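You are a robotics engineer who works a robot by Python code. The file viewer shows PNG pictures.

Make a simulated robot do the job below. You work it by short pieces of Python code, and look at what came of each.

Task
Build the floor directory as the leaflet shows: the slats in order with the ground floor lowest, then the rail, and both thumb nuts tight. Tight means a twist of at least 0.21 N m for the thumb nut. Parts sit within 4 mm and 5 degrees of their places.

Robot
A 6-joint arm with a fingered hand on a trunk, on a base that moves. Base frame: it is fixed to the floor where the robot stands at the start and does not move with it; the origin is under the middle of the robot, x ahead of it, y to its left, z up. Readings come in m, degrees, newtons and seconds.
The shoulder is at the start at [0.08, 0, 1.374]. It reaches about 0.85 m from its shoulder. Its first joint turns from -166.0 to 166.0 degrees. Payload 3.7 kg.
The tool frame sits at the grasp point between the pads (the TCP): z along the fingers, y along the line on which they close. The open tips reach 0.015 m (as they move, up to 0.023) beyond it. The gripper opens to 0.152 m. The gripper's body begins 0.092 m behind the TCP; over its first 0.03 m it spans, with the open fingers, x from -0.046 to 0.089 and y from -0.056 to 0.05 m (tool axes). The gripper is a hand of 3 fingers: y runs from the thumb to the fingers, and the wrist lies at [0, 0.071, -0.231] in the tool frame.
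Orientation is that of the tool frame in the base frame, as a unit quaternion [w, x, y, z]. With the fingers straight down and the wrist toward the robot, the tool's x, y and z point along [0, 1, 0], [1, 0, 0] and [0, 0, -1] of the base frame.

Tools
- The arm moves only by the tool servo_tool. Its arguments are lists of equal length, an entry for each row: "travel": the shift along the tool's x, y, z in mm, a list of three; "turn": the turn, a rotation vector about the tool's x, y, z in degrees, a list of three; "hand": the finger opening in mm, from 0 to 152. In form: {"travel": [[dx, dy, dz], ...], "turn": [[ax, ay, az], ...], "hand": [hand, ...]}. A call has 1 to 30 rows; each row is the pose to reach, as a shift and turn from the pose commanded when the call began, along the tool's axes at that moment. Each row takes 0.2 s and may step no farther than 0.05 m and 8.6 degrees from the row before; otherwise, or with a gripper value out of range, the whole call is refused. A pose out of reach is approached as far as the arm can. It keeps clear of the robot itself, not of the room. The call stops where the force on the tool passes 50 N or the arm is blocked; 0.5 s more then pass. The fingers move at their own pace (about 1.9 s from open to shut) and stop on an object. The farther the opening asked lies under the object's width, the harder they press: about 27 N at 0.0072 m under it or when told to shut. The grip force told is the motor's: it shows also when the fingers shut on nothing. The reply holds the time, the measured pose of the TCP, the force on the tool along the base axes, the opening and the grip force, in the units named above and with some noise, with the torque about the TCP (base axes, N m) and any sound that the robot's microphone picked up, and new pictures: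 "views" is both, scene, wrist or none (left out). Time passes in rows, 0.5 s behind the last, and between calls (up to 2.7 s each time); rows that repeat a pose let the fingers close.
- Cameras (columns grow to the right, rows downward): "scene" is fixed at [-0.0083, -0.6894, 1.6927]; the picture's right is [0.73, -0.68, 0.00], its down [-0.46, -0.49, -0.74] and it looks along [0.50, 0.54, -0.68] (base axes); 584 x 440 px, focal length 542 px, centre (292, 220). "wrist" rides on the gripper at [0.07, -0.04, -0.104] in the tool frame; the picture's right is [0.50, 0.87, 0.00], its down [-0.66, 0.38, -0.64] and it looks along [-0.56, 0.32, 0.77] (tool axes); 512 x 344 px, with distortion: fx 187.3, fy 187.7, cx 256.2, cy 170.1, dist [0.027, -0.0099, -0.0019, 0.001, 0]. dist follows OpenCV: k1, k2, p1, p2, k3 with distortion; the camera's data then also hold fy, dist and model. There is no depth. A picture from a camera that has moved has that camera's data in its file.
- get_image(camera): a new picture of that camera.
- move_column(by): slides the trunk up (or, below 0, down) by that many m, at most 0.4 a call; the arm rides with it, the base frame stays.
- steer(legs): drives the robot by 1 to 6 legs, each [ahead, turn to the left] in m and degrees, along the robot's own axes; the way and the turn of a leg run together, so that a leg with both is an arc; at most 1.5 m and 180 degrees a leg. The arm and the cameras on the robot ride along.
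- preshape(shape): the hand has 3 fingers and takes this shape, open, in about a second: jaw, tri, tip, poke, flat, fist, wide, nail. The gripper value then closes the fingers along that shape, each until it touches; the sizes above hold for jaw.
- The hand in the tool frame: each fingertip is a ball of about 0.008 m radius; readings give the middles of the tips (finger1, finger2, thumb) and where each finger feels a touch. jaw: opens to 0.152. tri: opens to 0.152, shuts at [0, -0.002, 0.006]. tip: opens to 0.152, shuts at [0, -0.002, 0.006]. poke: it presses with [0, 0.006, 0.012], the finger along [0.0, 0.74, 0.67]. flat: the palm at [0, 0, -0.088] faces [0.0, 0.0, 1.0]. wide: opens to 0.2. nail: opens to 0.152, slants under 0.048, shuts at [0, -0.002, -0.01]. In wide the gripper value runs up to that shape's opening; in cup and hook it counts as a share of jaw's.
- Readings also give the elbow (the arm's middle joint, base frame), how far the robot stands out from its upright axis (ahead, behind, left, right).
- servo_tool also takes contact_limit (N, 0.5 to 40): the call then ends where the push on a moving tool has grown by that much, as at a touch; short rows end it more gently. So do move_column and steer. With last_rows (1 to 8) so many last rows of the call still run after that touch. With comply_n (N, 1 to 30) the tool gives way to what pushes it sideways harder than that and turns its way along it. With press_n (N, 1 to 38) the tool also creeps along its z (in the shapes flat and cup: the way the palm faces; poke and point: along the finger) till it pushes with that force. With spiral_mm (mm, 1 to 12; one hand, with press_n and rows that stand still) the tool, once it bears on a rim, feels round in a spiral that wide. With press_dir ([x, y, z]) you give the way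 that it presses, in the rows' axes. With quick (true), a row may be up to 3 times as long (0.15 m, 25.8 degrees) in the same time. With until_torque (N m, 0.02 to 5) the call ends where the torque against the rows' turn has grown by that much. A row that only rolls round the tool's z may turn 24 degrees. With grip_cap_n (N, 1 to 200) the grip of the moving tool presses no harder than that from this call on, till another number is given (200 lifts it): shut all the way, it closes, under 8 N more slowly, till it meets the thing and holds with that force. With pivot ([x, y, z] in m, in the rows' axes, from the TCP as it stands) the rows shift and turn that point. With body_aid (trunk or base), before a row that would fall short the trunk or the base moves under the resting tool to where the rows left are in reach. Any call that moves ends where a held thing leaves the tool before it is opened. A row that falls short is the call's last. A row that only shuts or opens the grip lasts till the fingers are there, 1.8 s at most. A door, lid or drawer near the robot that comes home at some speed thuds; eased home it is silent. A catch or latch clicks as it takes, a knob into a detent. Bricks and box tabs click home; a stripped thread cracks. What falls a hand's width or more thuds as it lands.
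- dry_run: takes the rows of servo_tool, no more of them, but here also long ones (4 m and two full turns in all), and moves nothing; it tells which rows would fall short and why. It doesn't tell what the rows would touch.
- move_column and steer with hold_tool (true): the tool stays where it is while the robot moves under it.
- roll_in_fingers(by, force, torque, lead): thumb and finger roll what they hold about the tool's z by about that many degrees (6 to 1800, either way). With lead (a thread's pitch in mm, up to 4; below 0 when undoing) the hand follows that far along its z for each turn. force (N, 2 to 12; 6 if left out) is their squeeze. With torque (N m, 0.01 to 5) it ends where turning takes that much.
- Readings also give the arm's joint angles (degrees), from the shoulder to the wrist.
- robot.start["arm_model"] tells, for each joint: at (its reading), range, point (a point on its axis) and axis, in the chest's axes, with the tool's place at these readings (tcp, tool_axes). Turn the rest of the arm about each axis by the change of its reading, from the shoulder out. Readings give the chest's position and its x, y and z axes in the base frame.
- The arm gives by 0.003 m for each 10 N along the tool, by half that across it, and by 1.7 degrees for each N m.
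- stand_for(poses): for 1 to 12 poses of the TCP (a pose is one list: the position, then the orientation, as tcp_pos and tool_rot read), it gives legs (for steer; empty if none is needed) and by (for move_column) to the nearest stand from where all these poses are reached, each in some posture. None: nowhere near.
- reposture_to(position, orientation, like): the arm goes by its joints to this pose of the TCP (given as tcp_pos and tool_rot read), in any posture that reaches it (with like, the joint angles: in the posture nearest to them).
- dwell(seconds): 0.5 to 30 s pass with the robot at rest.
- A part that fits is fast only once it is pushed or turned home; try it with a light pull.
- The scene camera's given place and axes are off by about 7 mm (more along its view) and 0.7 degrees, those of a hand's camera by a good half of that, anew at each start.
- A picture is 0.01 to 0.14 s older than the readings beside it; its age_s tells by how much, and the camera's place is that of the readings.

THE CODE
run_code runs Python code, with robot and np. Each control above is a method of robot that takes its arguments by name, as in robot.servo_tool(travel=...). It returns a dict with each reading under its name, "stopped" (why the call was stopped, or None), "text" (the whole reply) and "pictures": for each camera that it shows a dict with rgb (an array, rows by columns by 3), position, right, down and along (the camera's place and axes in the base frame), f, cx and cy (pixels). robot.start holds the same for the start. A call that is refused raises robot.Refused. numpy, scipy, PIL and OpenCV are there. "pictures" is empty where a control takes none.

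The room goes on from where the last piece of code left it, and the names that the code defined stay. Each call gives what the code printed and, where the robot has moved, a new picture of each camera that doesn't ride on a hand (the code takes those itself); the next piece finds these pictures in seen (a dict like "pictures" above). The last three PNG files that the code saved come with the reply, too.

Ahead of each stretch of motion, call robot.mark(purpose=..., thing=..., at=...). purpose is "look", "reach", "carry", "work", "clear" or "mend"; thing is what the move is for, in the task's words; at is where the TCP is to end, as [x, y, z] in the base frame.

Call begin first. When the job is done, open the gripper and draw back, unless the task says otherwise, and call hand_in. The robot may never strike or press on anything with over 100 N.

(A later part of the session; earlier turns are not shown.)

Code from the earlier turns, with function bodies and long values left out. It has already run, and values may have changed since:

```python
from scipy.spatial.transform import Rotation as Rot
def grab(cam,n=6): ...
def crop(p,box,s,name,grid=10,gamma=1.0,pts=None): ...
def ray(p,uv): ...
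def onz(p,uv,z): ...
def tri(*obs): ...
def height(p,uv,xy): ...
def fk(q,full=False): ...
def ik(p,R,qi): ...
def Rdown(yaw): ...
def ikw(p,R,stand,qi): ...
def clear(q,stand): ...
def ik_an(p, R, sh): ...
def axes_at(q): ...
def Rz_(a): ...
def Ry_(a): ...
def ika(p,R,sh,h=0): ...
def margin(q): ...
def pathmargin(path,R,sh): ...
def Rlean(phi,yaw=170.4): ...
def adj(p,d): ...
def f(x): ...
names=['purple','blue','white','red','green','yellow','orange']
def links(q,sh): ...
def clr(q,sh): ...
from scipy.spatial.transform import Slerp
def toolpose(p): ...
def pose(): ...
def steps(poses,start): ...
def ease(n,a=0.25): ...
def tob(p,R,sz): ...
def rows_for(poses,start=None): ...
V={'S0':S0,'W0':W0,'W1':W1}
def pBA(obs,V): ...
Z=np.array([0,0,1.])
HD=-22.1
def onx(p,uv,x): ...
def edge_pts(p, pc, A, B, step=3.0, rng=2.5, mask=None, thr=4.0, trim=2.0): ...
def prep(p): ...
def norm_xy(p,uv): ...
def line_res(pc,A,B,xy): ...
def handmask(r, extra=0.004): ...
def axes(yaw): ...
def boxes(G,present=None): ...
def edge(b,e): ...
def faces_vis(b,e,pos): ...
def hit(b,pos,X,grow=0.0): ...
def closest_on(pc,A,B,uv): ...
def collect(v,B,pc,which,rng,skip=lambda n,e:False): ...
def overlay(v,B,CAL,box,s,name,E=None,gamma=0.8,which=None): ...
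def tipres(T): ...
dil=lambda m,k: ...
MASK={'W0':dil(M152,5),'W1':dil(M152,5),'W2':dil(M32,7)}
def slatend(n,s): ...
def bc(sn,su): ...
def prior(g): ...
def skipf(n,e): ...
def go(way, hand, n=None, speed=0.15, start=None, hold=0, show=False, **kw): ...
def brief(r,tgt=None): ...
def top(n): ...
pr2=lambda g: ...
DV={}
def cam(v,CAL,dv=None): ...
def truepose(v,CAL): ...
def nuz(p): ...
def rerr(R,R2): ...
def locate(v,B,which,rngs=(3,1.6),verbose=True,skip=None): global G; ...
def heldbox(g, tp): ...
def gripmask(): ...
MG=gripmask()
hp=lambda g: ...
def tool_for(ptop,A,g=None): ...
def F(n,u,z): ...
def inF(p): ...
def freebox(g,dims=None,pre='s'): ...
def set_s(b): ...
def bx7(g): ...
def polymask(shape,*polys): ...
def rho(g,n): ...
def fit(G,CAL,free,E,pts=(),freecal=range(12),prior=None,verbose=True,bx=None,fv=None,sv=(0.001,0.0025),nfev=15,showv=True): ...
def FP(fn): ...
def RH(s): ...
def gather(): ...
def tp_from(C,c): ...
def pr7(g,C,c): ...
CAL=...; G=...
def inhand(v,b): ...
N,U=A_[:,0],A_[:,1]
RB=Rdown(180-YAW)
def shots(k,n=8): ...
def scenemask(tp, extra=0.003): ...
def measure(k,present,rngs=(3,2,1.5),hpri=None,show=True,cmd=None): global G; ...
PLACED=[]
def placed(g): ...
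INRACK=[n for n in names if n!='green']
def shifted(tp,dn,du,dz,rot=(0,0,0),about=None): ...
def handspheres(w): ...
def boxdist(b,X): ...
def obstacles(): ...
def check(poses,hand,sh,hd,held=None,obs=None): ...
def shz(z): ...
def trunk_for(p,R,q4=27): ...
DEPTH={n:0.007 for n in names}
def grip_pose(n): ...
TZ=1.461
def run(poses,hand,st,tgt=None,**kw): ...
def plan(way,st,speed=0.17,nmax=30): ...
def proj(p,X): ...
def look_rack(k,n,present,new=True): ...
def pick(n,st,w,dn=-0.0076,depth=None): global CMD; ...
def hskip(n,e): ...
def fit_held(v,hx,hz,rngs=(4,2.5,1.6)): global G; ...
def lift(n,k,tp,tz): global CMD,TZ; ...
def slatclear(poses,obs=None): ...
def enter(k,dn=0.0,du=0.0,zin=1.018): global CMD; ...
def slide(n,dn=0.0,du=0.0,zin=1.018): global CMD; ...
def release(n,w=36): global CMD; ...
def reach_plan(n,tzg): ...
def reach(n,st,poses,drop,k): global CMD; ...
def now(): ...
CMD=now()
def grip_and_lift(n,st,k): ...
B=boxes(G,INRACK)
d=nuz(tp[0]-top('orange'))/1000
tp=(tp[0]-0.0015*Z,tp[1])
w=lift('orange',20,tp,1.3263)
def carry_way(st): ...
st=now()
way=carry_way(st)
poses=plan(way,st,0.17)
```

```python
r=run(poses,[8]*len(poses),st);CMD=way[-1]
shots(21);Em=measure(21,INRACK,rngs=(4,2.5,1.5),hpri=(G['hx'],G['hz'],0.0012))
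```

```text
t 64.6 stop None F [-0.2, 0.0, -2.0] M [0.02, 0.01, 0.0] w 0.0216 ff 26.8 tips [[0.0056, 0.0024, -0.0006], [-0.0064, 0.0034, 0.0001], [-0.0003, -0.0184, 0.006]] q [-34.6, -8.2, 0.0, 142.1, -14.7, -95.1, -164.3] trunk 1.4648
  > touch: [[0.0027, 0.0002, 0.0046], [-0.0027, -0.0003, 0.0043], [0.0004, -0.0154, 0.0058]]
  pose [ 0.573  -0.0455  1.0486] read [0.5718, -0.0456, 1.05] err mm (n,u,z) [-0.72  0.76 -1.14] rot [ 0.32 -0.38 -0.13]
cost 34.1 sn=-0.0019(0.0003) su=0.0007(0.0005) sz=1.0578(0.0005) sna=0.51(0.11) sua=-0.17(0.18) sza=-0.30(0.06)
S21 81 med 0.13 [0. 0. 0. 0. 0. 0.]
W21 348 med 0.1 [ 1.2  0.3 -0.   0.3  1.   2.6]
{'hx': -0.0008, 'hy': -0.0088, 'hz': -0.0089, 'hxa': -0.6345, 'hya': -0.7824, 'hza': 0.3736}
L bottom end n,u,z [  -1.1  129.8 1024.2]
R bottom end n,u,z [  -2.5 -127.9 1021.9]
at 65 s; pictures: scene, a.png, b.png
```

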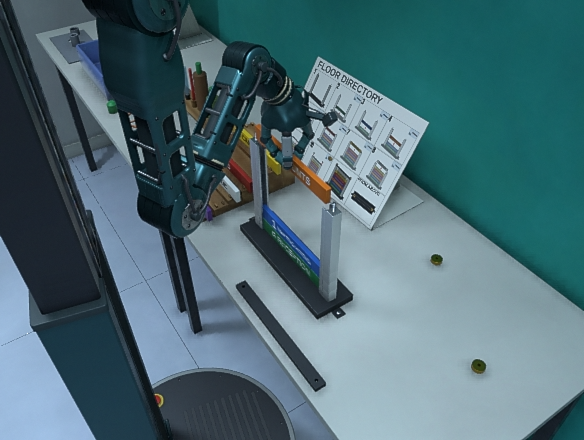

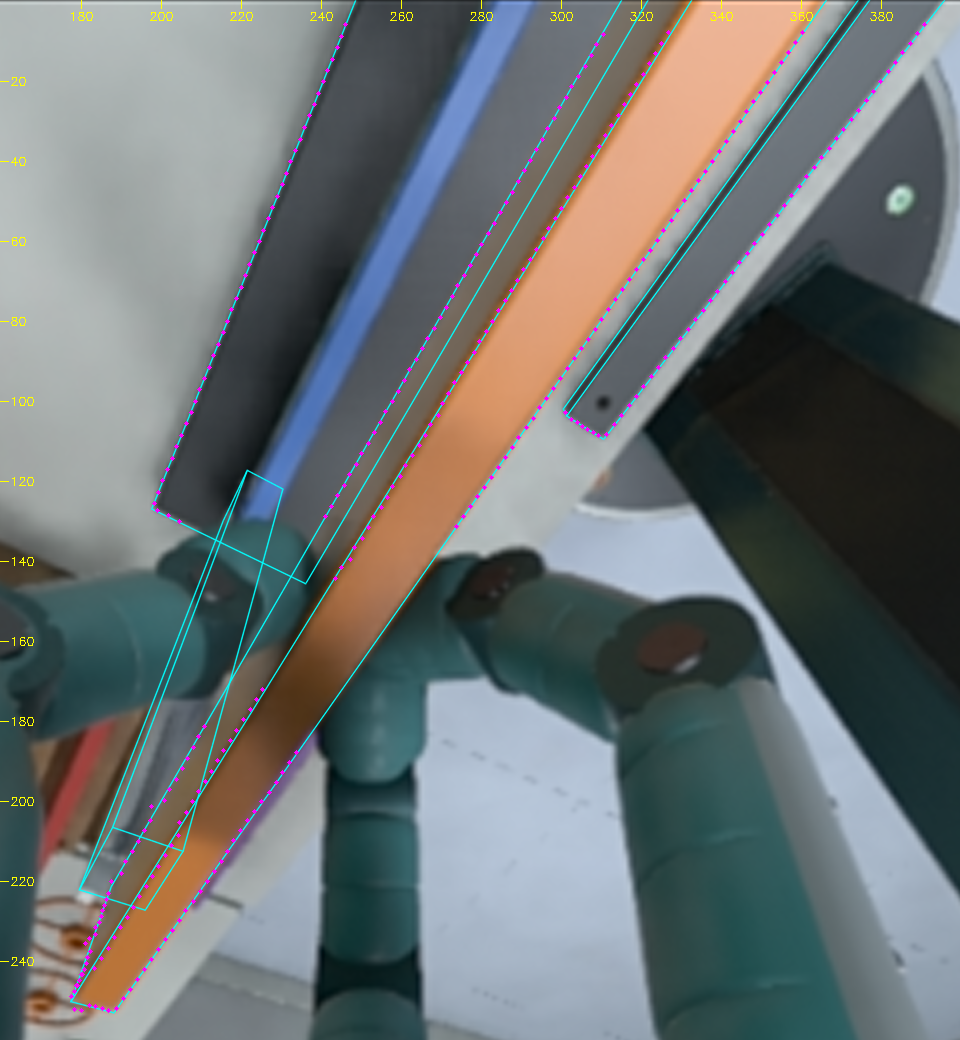

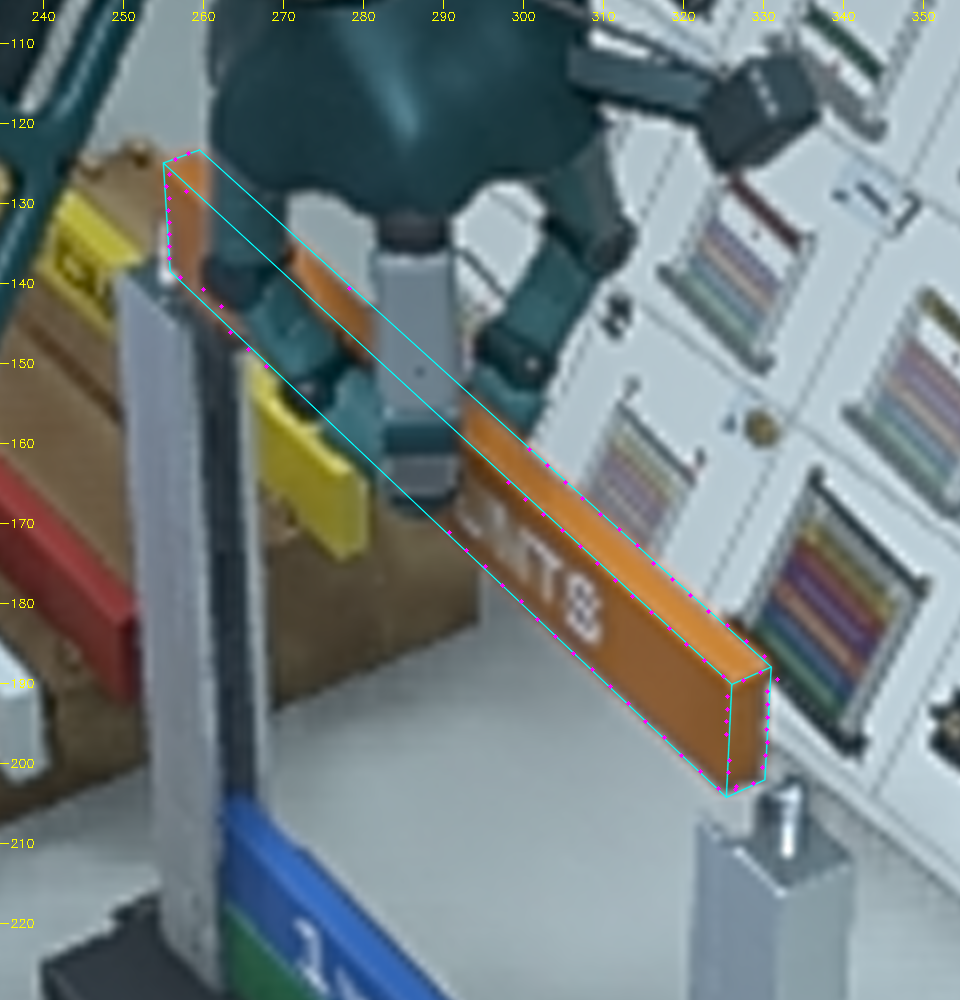

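```python
def insert(n,k,dn=-0.0006):
    r=enter(k,dn=dn)
    if r['stopped']:print('CHECK: touch at the mouth');return False
    f=np.array(r['ft_force']);c=np.clip(0.0003*np.array([f@N,f@U]),-0.001,0.001)*(abs(np.array([f@N,f@U]))>1.3)
    ok=slide(n,dn=c[0]-0.0003,du=c[1]);print(ok,'slat top',inF(CMD[0])[2]-G['hz'],'seat',G['bz']+(len(PLACED)+1)*G['H'])
    shots(k+1,4);crop(V['W%d'%(k+1)],(100,0,400,280),3,'a.png',grid=20,gamma=0.8);crop(V['S%d'%(k+1)],(225,110,365,330),4,'b.png',gamma=0.7)
    return ok
ok=insert('orange',21)
```

```text
t 66.9 stop None F [0.2, -1.8, 0.2] M [0.12, -0.06, -0.02] w 0.0216 ff 27.2 tips [[0.0056, 0.0024, -0.0006], [-0.0064, 0.0034, 0.0001], [-0.0003, -0.0184, 0.006]] q [-34.6, -12.0, 0.0, 135.3, -14.8, -85.2, -161.7] trunk 1.4648
  > touch: [-, [-0.0027, 0.0003, 0.0043], [0.0008, -0.0161, 0.0064]]
  pose [ 0.5733 -0.0467  1.0091] read [0.5723, -0.0457, 1.0086] err mm (n,u,z) [0.45 0.2  0.1 ] rot [ 0.3   0.06 -0.28]
t 69.1 stop None F [0.1, -0.8, 0.8] M [-0.12, 0.01, -0.01] w 0.0216 ff 27.5 tips [[0.0056, 0.0024, -0.0006], [-0.0064, 0.0034, 0.0001], [-0.0003, -0.0184, 0.006]] q [-34.7, -15.9, 0.0, 105.5, -19.1, -52.9, -151.4] trunk 1.4648
  > touch: [[0.0033, 0.0, 0.0034], -, [-0.0004, -0.0147, 0.0057]]
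  pose [ 0.5736 -0.0465  0.8598] read [0.572, -0.0469, 0.8607] err mm (n,u,z) [1.08 0.92 1.31] rot [-0.18 -0.04 -0.37]
t 70.4 stop stopped in row 4: the force on the tool changed by as much as was asked; the commanded pose now lies on the row's line, as far along as the tool got F [-0.2, 0.5, -0.1] M [-0.12, 0.0, -0.05] w 0.0216 ff 26.8 tips [[0.0056, 0.0024, -0.0006], [-0.0064, 0.0034, 0.0001], [-0.0003, -0.0184, 0.006]] q [-34.7, -15.9, 0.0, 104.9, -19.3, -52.3, -151.1] trunk 1.4648
  > touch: [-, -, [-0.0007, -0.0148, 0.0058]]
  > stopped in row 4: the force on the tool changed by as much as was asked; the commanded pose now lies on the row's line, as far along as the tool got
  pose [ 0.5726 -0.0475  0.8565] read [0.5726, -0.0468, 0.8579] err mm (n,u,z) [ 0.19 -0.19  8.57] rot [-0.09 -0.11 -0.2 ]
went down -0.0032416932141234867
True slat top 0.8641072538348281 seat 0.8624335478834032
at 70 s; pictures: scene, a.png, b.png
```

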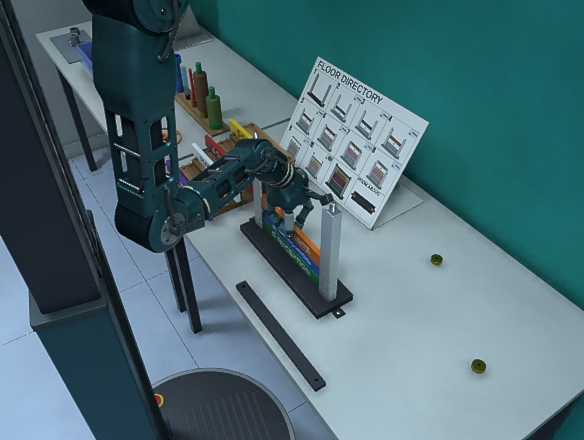

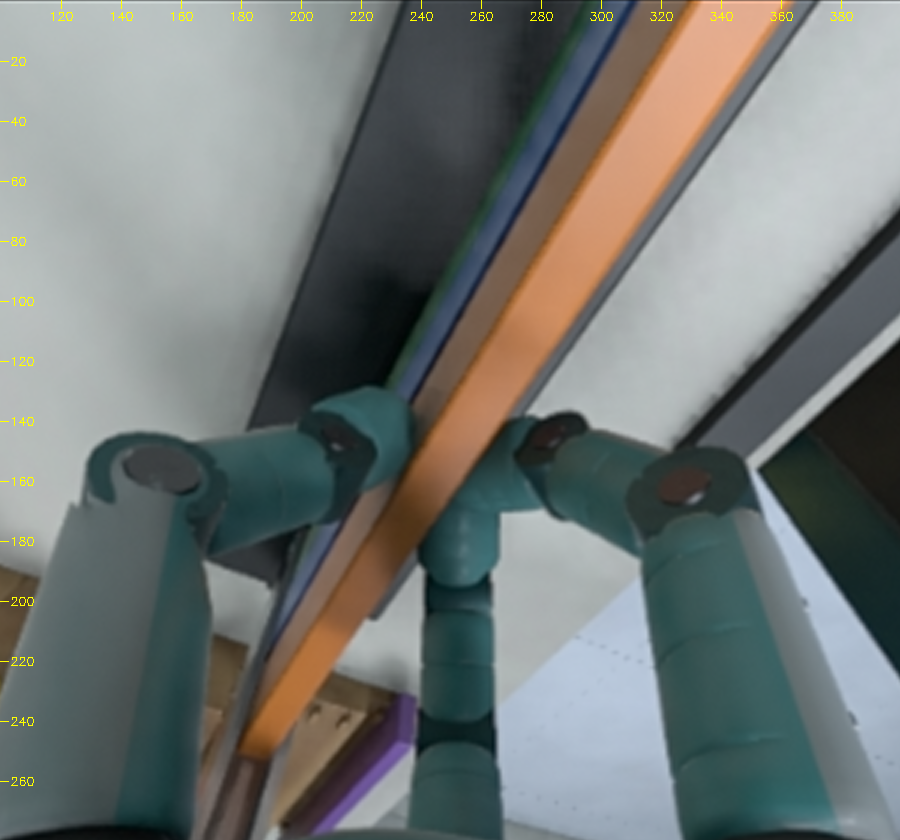

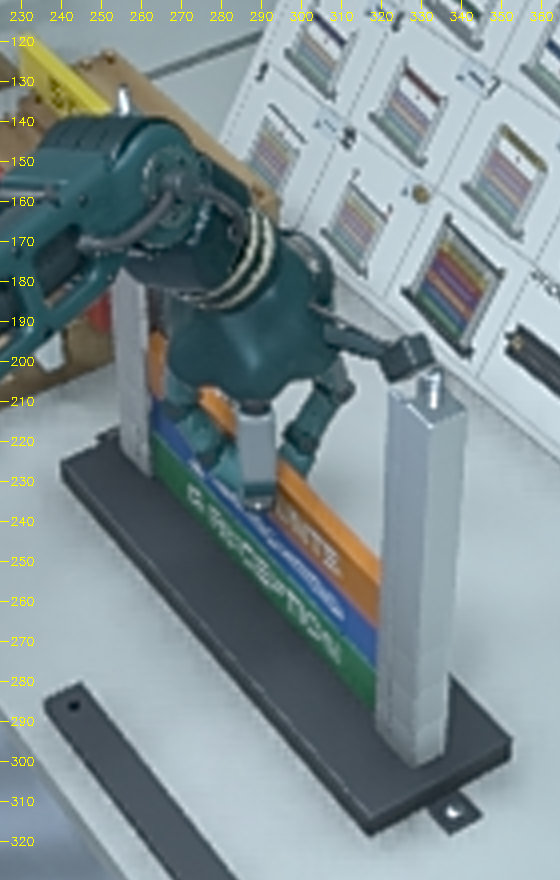

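```python
CMD=now();r=release('orange')
CMD=now();st,poses,drop=reach_plan('purple',1.41)
st,tz=reach('purple',st,poses,drop,23)
```

```text
t 73.0 stop None F [0.3, -0.2, -0.7] M [0.0, 0.03, -0.01] w 0.0356 ff 0.0 tips [[0.0225, 0.0134, 0.0056], [-0.0226, 0.0132, 0.0061], [0.0001, -0.0258, 0.0056]] q [-35.0, -11.1, 0.0, 135.4, -14.5, -86.5, -161.4] trunk 1.4648
  pose [ 0.575  -0.0413  1.012 ] read [0.5731, -0.0418, 1.0113] err mm (n,u,z) [-0.06  1.78  2.  ] rot [ 0.01 -0.02  0.12]
hand clearance 0.022, arm axis to posts 0.222, joint margin 6.6
hand clearance 0.119, arm axis to posts 0.224, joint margin 20.7
hand clearance 0.119, arm axis to posts 0.215, joint margin 20.7
hand clearance 0.119, arm axis to posts 0.209, joint margin 20.7
t 76.5 stop None F [-0.4, 0.7, -0.7] M [-0.02, -0.01, -0.01] w 0.0356 ff 0.1 tips [[0.0225, 0.0134, 0.0056], [-0.0226, 0.0132, 0.0061], [0.0001, -0.0258, 0.0056]] q [-90.4, 28.8, 0.0, 49.9, -41.0, -73.8, -91.8] trunk 1.4652
  pose [0.5404 0.3268 0.8659] read [0.537, 0.3259, 0.8661] err mm (n,u,z) [ 1.5   3.25 -4.  ] rot [-0.04 -0.06  0.06]
t 77.7 stop None F [0.7, -0.3, -0.6] M [-0.01, -0.01, -0.03] w 0.0356 ff 0.2 tips [[0.0225, 0.0134, 0.0056], [-0.0226, 0.0132, 0.0061], [0.0001, -0.0258, 0.0056]] q [-90.3, 28.8, 0.0, 49.9, -41.0, -73.8, -91.8] trunk 1.4101
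  pose [0.5409 0.3255 0.8112] read [0.5389, 0.3259, 0.8121] 
cost 25.9 
W23 387 med 0.2 [ 1.7 -0.7 -1.9  0.9 -0.4 -2.1]
TCP from slat top [-6.   -0.32 25.54] [ 0.01 -0.12  0.12] given [-5.44  2.07 24.6 ] [ 0.01 -0.01  0.04] cmd [-7.6  0.  28. ]
at 78 s; pictures: scene, a.png
```

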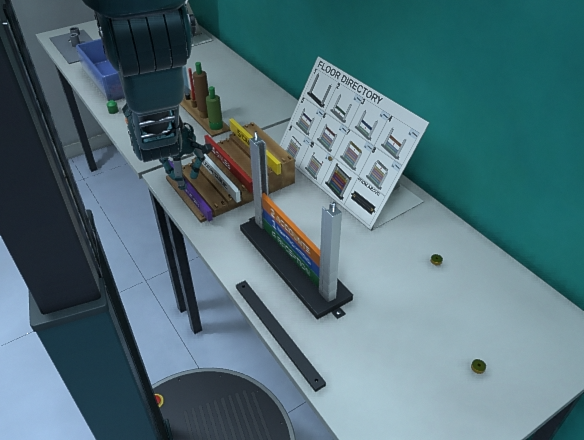

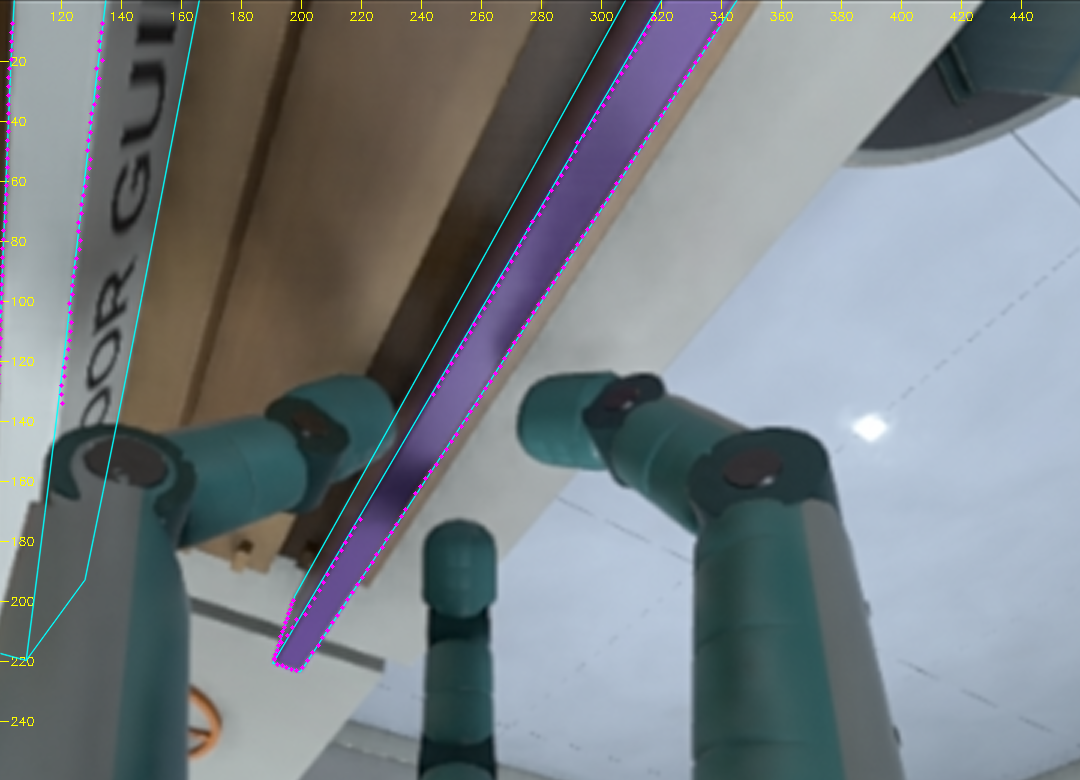

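```python
for n in names:DEPTH[n]=0.004
def grip_and_lift(n,st,k):
    r=pick(n,st,36)
    if r['stopped'] or not 0.011<r['gripper_width']<0.025:print('CHECK');return None
    w='W%d'%k;V[w]=prep(grab('wrist',6));MASK[w]=MG;DV[w]=DV['W%d'%(k-1)].copy()
    B=boxes(G,INRACK);tp=truepose(w,CAL)
    print('grip at',nuz(tp[0]-top(n)),rerr(tp[1],RB))
    tp=(0.5*(tp[0]+CMD[0])-0.001*Z,tp[1])
    return lift(n,k+1,tp,r['chest position'][2])
w=grip_and_lift('purple',st,24)
st=now();way=carry_way(st);poses=plan(way,st,0.17);check(poses,[15]*30,shz(TZ),HD);slatclear(poses)
```

```text
t 80.9 stop None F [0.0, -0.3, 0.0] M [0.02, 0.04, -0.02] w 0.019 ff 27.0 tips [[0.0057, 0.0032, 0.0017], [-0.0065, 0.0034, 0.0012], [0.0002, -0.0187, 0.0061]] q [-90.6, 32.7, 0.0, 35.4, -43.6, -66.1, -84.0] trunk 1.4102
  > mean force: [0.18, -0.16, 0.03]
  > touch: [[0.0038, -0.0013, 0.0052], [-0.0042, 0.0003, 0.005], [0.0003, -0.0145, 0.0057]]
  pose [0.5368 0.3255 0.7815] read [0.5357, 0.3257, 0.7811] err mm (n,u,z) [-1.81  1.37 -1.09] rot [-0.07  0.    0.19]
grip at [-9.96 -1.02 -4.14] [-0.06 -0.1   0.26]
t 82.2 stop None F [0.2, -0.1, -1.2] M [0.0, 0.02, -0.02] w 0.019 ff 26.9 tips [[0.0057, 0.0032, 0.0017], [-0.0065, 0.0034, 0.0012], [0.0002, -0.0187, 0.0061]] q [-90.7, 32.4, 0.0, 36.7, -43.3, -66.8, -84.7] trunk 1.4629
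  > touch: [[0.0039, -0.0015, 0.005], [-0.0046, -0.0004, 0.0056], [0.0003, -0.0146, 0.006]]
  pose [0.5366 0.3263 0.8373] read [0.5354, 0.3267, 0.8367] 
cost 8.2 hx=-0.0005(0.0004) hy=-0.0082(0.0001) hz=-0.0050(0.0003) hxa=-0.80(0.19) hya=-0.52(0.16) hza=0.17(0.05)
W25 246 med 0.1 [0. 0. 0. 0. 0. 0.]
hand clearance 0.026, arm axis to posts 0.216, joint margin 3.2
slat clearance [0.114 0.114 0.113 0.111 0.102 0.084 0.065 0.045 0.028 0.018 0.014 0.012 0.011 0.01  0.004 0.    0.   ]
at 82 s; pictures: scene, c.png
```

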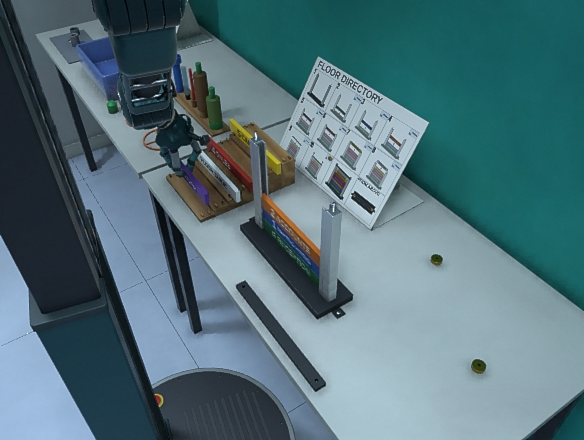

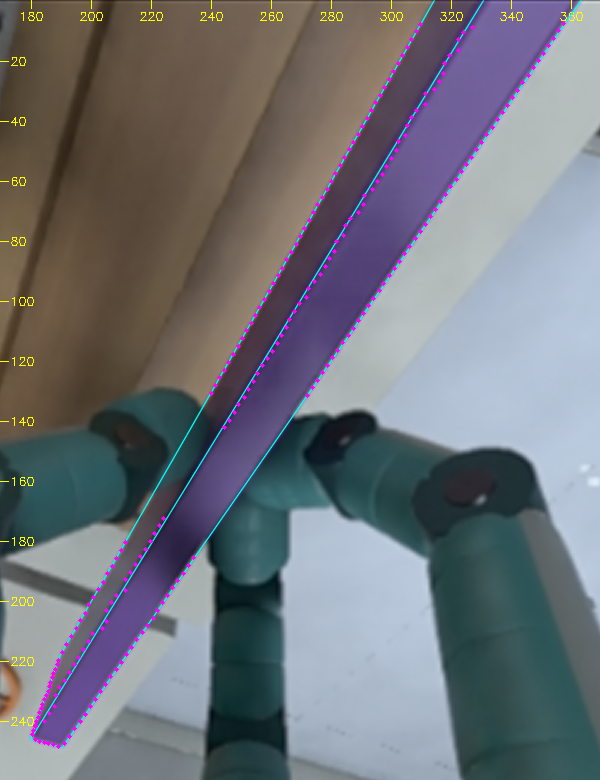

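```python
r=run(poses,[8]*len(poses),st);CMD=way[-1]
shots(26);Em=measure(26,INRACK,rngs=(4,2.5,1.5),hpri=(G['hx'],G['hz'],0.0012))
```

```text
t 85.9 stop None F [0.3, 0.3, -1.7] M [0.04, 0.0, 0.02] w 0.0189 ff 26.9 tips [[0.0057, 0.0032, 0.0017], [-0.0065, 0.0034, 0.0012], [0.0002, -0.0187, 0.0061]] q [-34.2, -6.7, 0.0, 142.3, -14.3, -97.1, -165.1] trunk 1.4644
  > touch: [-, -, [0.0007, -0.0145, 0.0056]]
  pose [ 0.5746 -0.0455  1.0528] read [0.5729, -0.0459, 1.0537] err mm (n,u,z) [ 0.41  1.13 -1.08] rot [0.18 0.41 0.08]
cost 25.1 sn=0.0002(0.0003) su=0.0001(0.0005) sz=1.0583(0.0005) sna=0.39(0.11) sua=0.32(0.18) sza=0.06(0.06)
S26 87 med 0.11 [0. 0. 0. 0. 0. 0.]
W26 332 med 0.09 [ 0.4 -0.2 -0.3 -1.   1.6  2.3]
{'hx': -0.0001, 'hy': -0.0084, 'hz': -0.0053, 'hxa': -0.5477, 'hya': -0.7595, 'hza': 0.1432}
L bottom end n,u,z [  -0.1  129.2 1024.4]
R bottom end n,u,z [   0.2 -128.5 1022.7]
at 86 s; pictures: scene, a.png, b.png
```

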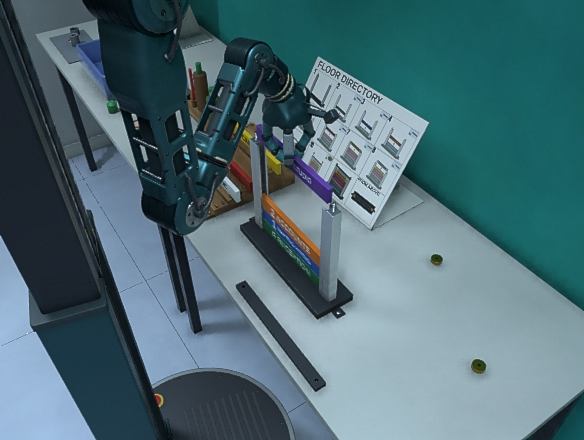

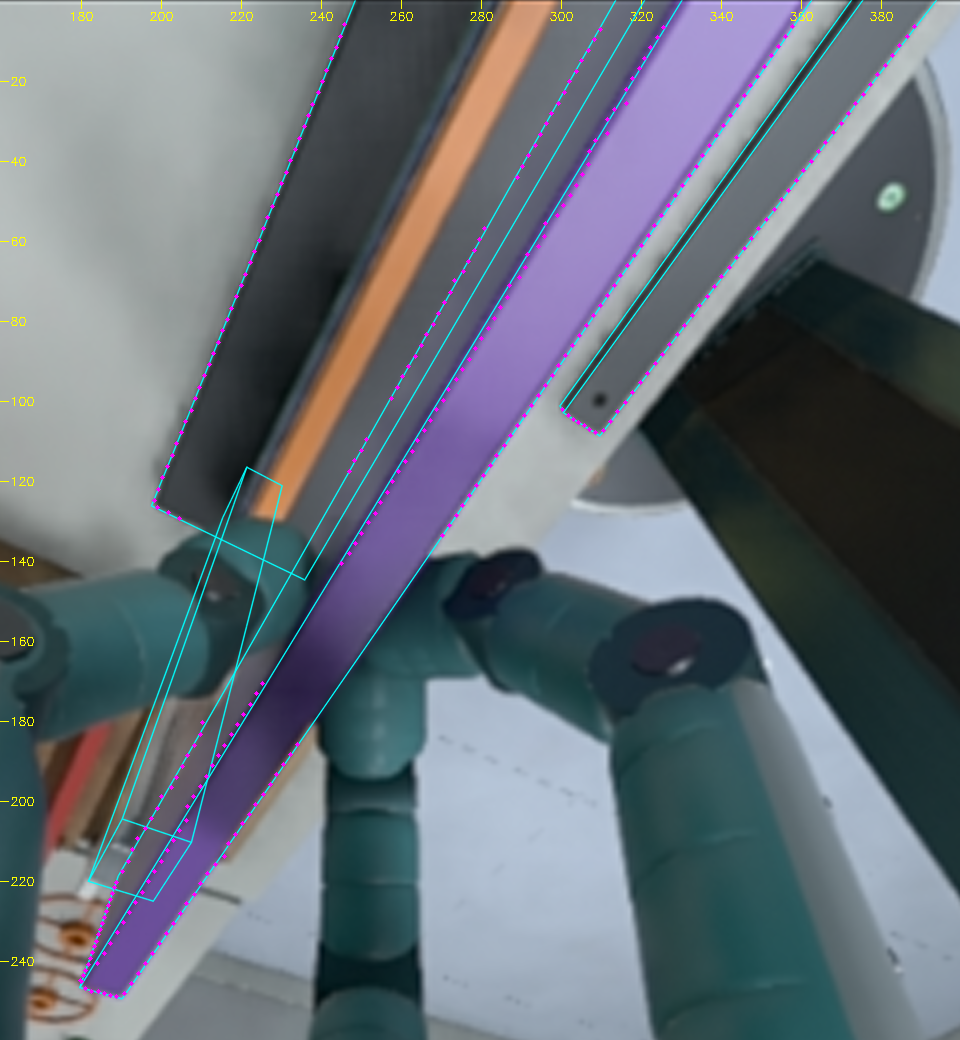

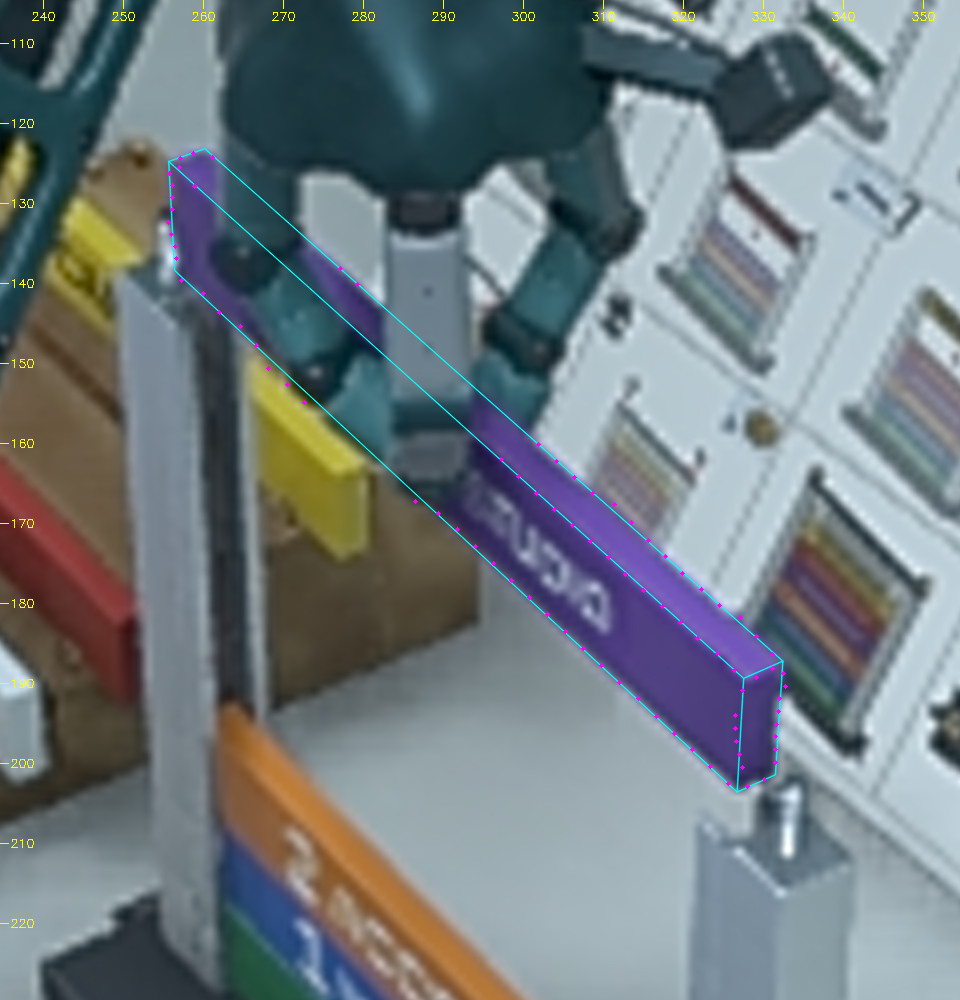

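```python
G['H']=0.035;G['bz']=0.7585
ok=insert('purple',26,dn=-0.0004)
```

```text
t 88.2 stop None F [0.9, 0.7, -1.1] M [0.02, 0.02, -0.02] w 0.0189 ff 27.2 tips [[0.0057, 0.0032, 0.0017], [-0.0065, 0.0034, 0.0012], [0.0002, -0.0187, 0.0061]] q [-34.6, -11.4, 0.0, 136.2, -14.9, -86.5, -162.3] trunk 1.4644
  > touch: [-, -, [0.0009, -0.015, 0.0062]]
  pose [ 0.575  -0.0477  1.0147] read [0.5737, -0.0469, 1.013] err mm (n,u,z) [ 1.78 -1.37  2.1 ] rot [ 0.11 -0.14 -0.01]
t 90.0 stop None F [-4.5, 0.6, 0.9] M [0.07, -0.02, 0.02] w 0.0189 ff 27.1 tips [[0.0057, 0.0032, 0.0017], [-0.0065, 0.0034, 0.0012], [0.0002, -0.0187, 0.0061]] q [-34.5, -16.0, 0.0, 114.0, -16.8, -60.7, -154.9] trunk 1.464
  > touch: [-, [-0.0032, -0.001, 0.0052], [-0.0002, -0.0154, 0.0057]]
  pose [ 0.5755 -0.0459  0.8993] read [0.5734, -0.0474, 0.8979] err mm (n,u,z) [2.27 0.55 1.18] rot [ 0.18 -0.14 -0.07]
t 91.2 stop stopped in row 4: the force on the tool changed by as much as was asked; the commanded pose now lies on the row's line, as far along as the tool got F [-2.1, -0.4, 1.3] M [0.05, 0.01, 0.01] w 0.0189 ff 27.0 tips [[0.0057, 0.0032, 0.0017], [-0.0065, 0.0034, 0.0012], [0.0002, -0.0187, 0.0061]] q [-34.5, -16.2, 0.0, 113.7, -16.9, -60.1, -154.7] trunk 1.4641
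  > touch: [-, [-0.0033, 0.0002, 0.004], [0.0006, -0.0152, 0.006]]
  > stopped in row 4: the force on the tool changed by as much as was asked; the commanded pose now lies on the row's line, as far along as the tool got
  pose [ 0.5753 -0.046   0.8966] read [0.573, -0.0465, 0.8951] err mm (n,u,z) [2.08 0.4  8.98] rot [ 0.17 -0.27  0.04]
went down -0.00269929213045772
True slat top 0.9007220170222127 seat 0.8985
at 91 s; pictures: scene, a.png, b.png
```

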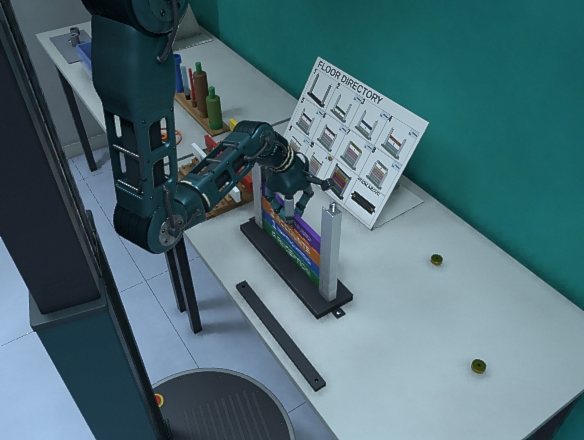

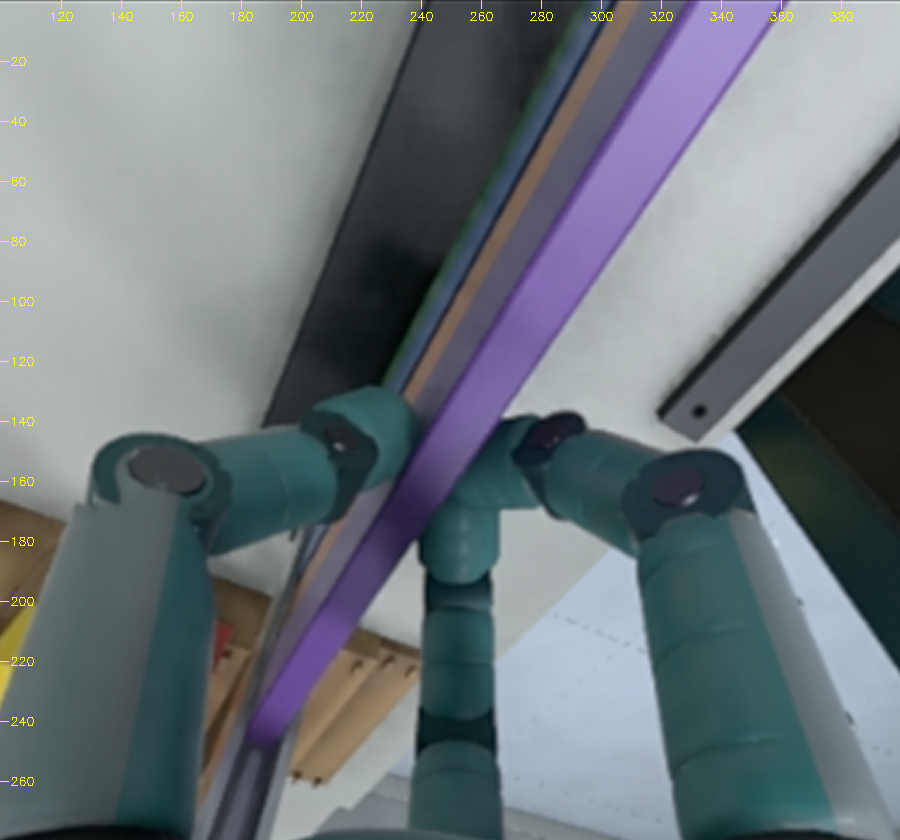

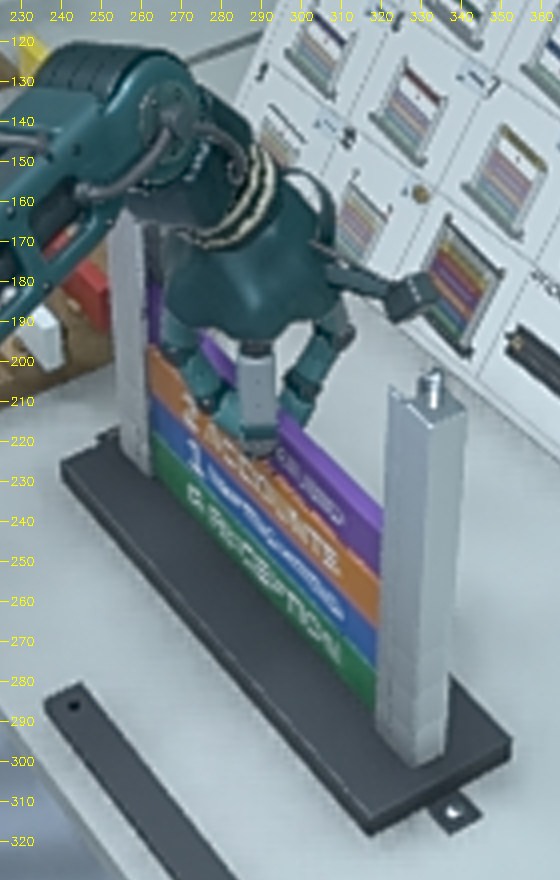

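```python
G['H']=0.0355;G['bz']=0.7583
CMD=now();r=release('purple')
CMD=now();st,poses,drop=reach_plan('red',1.40)
st,tz=reach('red',st,poses,drop,28)
```

```text
t 93.8 stop None F [-0.1, -0.2, -0.2] M [-0.01, 0.03, -0.01] w 0.0365 ff 0.1 tips [[0.0229, 0.0133, 0.0064], [-0.0229, 0.0133, 0.0057], [0.0, -0.0276, 0.0066]] q [-35.5, -11.0, 0.0, 135.3, -15.4, -86.7, -160.9] trunk 1.4641
  pose [ 0.5772 -0.0414  1.0112] read [0.5731, -0.0421, 1.0101] err mm (n,u,z) [2.09 2.09 1.17] rot [-0.39 -0.22 -0.35]
hand clearance 0.020, arm axis to posts 0.181, joint margin 7.6
hand clearance 0.118, arm axis to posts 0.178, joint margin 17.2
hand clearance 0.118, arm axis to posts 0.158, joint margin 17.2
hand clearance 0.118, arm axis to posts 0.143, joint margin 17.2
t 97.0 stop None F [0.2, 0.0, 0.2] M [0.01, -0.01, 0.0] w 0.0365 ff 0.0 tips [[0.0229, 0.0133, 0.0064], [-0.0229, 0.0133, 0.0057], [0.0, -0.0276, 0.0066]] q [-76.2, 36.4, 0.0, 46.4, -38.4, -68.0, -106.2] trunk 1.4643
  pose [0.6601 0.3067 0.9108] read [0.6577, 0.3044, 0.9104] err mm (n,u,z) [-2.62  3.74 -3.  ] rot [-0.15  0.25  0.15]
t 98.2 stop None F [0.0, 0.0, 0.9] M [-0.01, 0.0, 0.01] w 0.0365 ff 0.1 tips [[0.0229, 0.0133, 0.0064], [-0.0229, 0.0133, 0.0057], [0.0, -0.0276, 0.0066]] q [-76.1, 36.3, 0.0, 46.7, -38.3, -68.2, -106.3] trunk 1.4001
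  pose [0.6601 0.3056 0.8488] read [0.6577, 0.3062, 0.8485] 
cost 27.5 
W28 397 med 0.21 [ 1.6 -0.9 -1.3 -0.1  1.4  0.8]
TCP from slat top [-10.85   0.49  26.28] [-0.21  0.34  0.19] given [-10.09   2.71  25.89] [-0.17  0.26  0.17] cmd [-7.6 -0.  28. ]
at 98 s; pictures: scene, a.png
```

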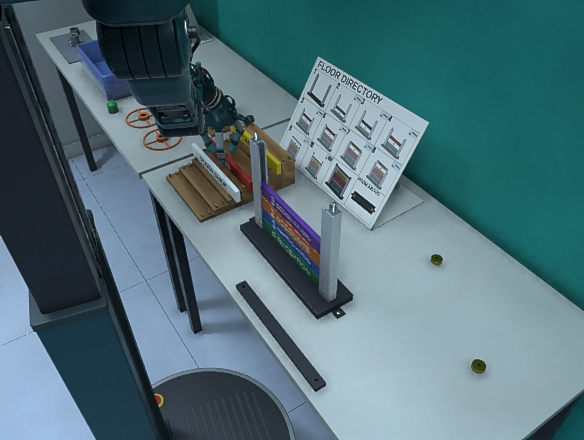

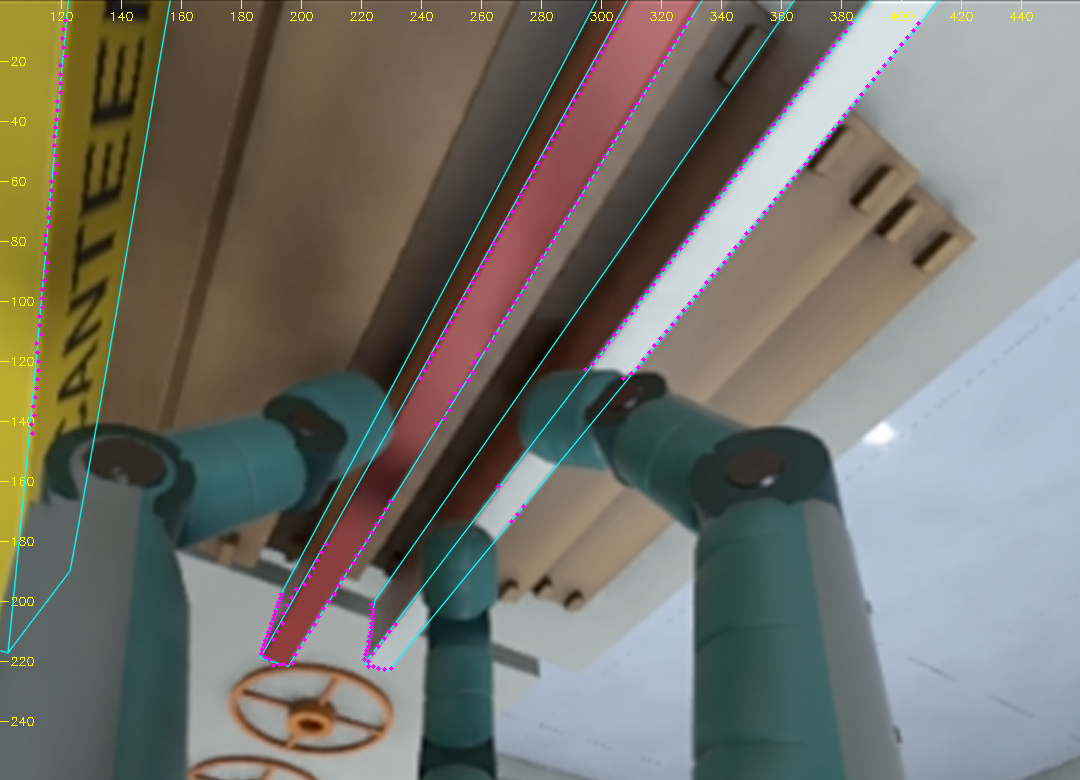

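```python
w=grip_and_lift('red',st,29)
st=now();way=carry_way(st);poses=plan(way,st,0.17);check(poses,[15]*30,shz(TZ),HD);slatclear(poses)
```

```text
t 101.7 stop None F [0.2, 0.0, 0.1] M [0.01, -0.02, -0.02] w 0.0134 ff 20.0 tips [[0.0068, 0.0041, 0.0026], [-0.0069, 0.0039, 0.0026], [-0.0003, -0.019, 0.008]] q [-75.7, 40.0, 0.0, 32.1, -42.0, -59.2, -98.5] trunk 1.4002
  > mean force: [0.02, -0.1, -0.33]
  > touch: [[0.0053, -0.0011, 0.0074], [-0.0065, -0.0008, 0.0078], [0.0, -0.0136, 0.0079]]
  pose [0.6625 0.3039 0.8167] read [0.6615, 0.3047, 0.8187] err mm (n,u,z) [ 0.19  1.43 -2.21] rot [0.13 0.04 0.14]
grip at [-8.18 -0.8  -5.83] [0.09 0.13 0.16]
t 103.1 stop None F [-1.0, -0.1, -1.2] M [-0.01, 0.05, -0.02] w 0.0128 ff 16.7 tips [[0.0058, 0.0044, 0.0029], [-0.0069, 0.0039, 0.0026], [-0.0003, -0.019, 0.008]] q [-75.7, 40.1, 0.0, 31.7, -42.1, -58.9, -98.3] trunk 1.4669
  > touch: [[0.0052, -0.0012, 0.0065], [-0.0054, -0.0007, 0.0068], [0.0002, -0.0143, 0.0068]]
  pose [0.6618 0.3045 0.8831] read [0.66, 0.3049, 0.8828] 
cost 27.9 hx=-0.0005(0.0004) hy=-0.0088(0.0001) hz=-0.0058(0.0003) hxa=-3.64(0.18) hya=-1.30(0.16) hza=-0.01(0.05)
W30 238 med 0.33 [0. 0. 0. 0. 0. 0.]
hand clearance 0.024, arm axis to posts 0.180, joint margin 4.1
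slat clearance [0.076 0.075 0.071 0.061 0.044 0.023 0.009 0.008 0.012 0.011 0.011 0.01  0.009 0.004 0.    0.   ]
at 103 s; pictures: scene, c.png
```

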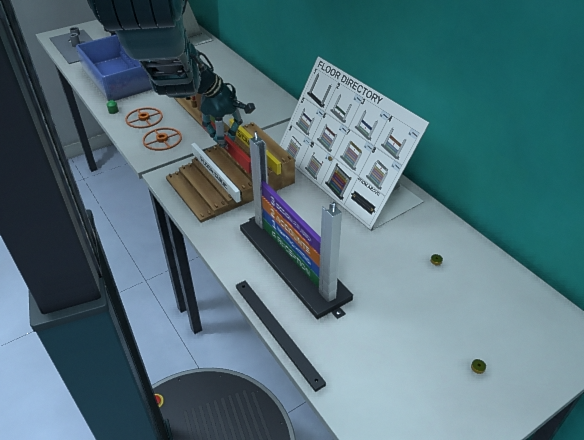

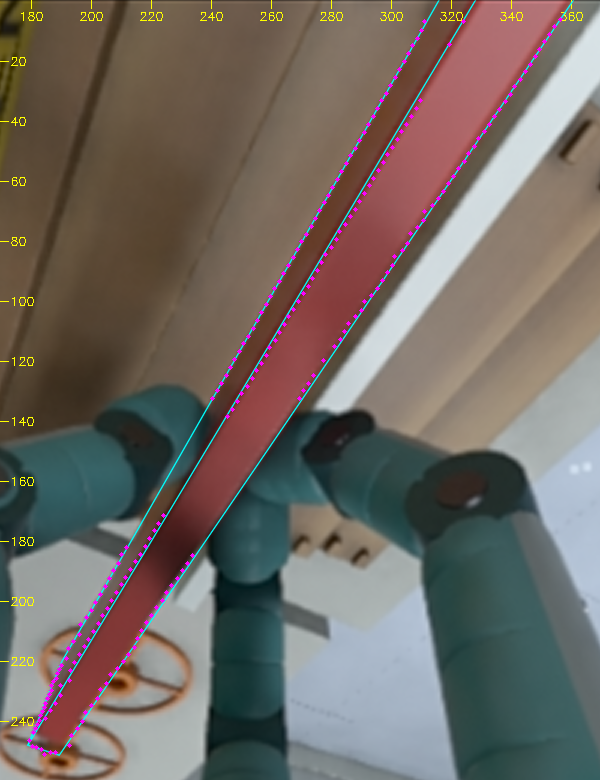

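```python
def carry_way(st):
    n0,u0,z0=inF(st[0]);pt,Rt=tool_for(F(0,0,1.06),axes(G['fyaw']));zt=pt[2]
    nm=np.clip(n0,-0.045,0.06)
    if abs(nm+0.008)<0.04:nm=-0.008+0.04*np.sign(nm+0.008)
    Rm=Slerp([0,1],Rot.from_matrix([st[1],Rt]))([0.3,0.8]).as_matrix()
    way=[(F(n0,u0-0.002,0.93),st[1])] if z0<0.9 else []
    return way+[(F(0.6*n0+0.4*nm,0.325,max(1.035,z0+0.045)),Rm[0]),(F(0.9*nm,0.2,zt+0.022),Rm[1]),(F(-0.008+0.25*nm,0.04,zt+0.019),Rt),(pt,Rt)]
G['hxa']=-2.5
st=now();way=carry_way(st);poses=plan(way,st,0.17);check(poses,[15]*30,shz(TZ),HD);slatclear(poses)
r=run(poses,[4]*len(poses),st);CMD=way[-1]
shots(31);Em=measure(31,INRACK,rngs=(4,2.5,1.5),hpri=(G['hx'],G['hz'],0.0015))
```

```text
hand clearance 0.027, arm axis to posts 0.180, joint margin 4.3
slat clearance [0.077 0.076 0.074 0.067 0.055 0.039 0.019 0.022 0.025 0.022 0.017 0.013 0.011 0.006 0.    0.   ]
t 106.8 stop None F [0.3, 0.5, -0.9] M [0.01, 0.0, 0.0] w 0.0127 ff 26.7 tips [[0.0055, 0.0028, 0.0032], [-0.0059, 0.0032, 0.0029], [-0.0003, -0.019, 0.008]] q [-36.2, -8.3, 0.0, 143.0, -16.9, -94.8, -164.0] trunk 1.4677
  > touch: [[0.0039, 0.0, 0.0056], [-0.0035, 0.0, 0.0057], [0.0006, -0.0147, 0.0073]]
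  pose [ 0.5741 -0.0474  1.0559] read [0.5728, -0.0468, 1.0557] err mm (n,u,z) [ 0.66 -0.74  2.1 ] rot [ 0.05  0.08 -0.07]
cost 44.3 sn=-0.0002(0.0004) su=0.0013(0.0006) sz=1.0604(0.0005) sna=-0.75(0.13) sua=-0.35(0.18) sza=-0.00(0.06)
S31 86 med 0.2 [0. 0. 0. 0. 0. 0.]
W31 331 med 0.11 [ 0.   0.8  0.7 -2.8  1.   0.3]
{'hx': -0.0014, 'hy': -0.0086, 'hz': -0.004, 'hxa': -1.9486, 'hya': -0.3909, 'hza': -0.0659}
L bottom end n,u,z [   0.   129.7 1023.2]
R bottom end n,u,z [  -0.  -128.  1026.6]
at 107 s; pictures: scene, a.png, b.png
```

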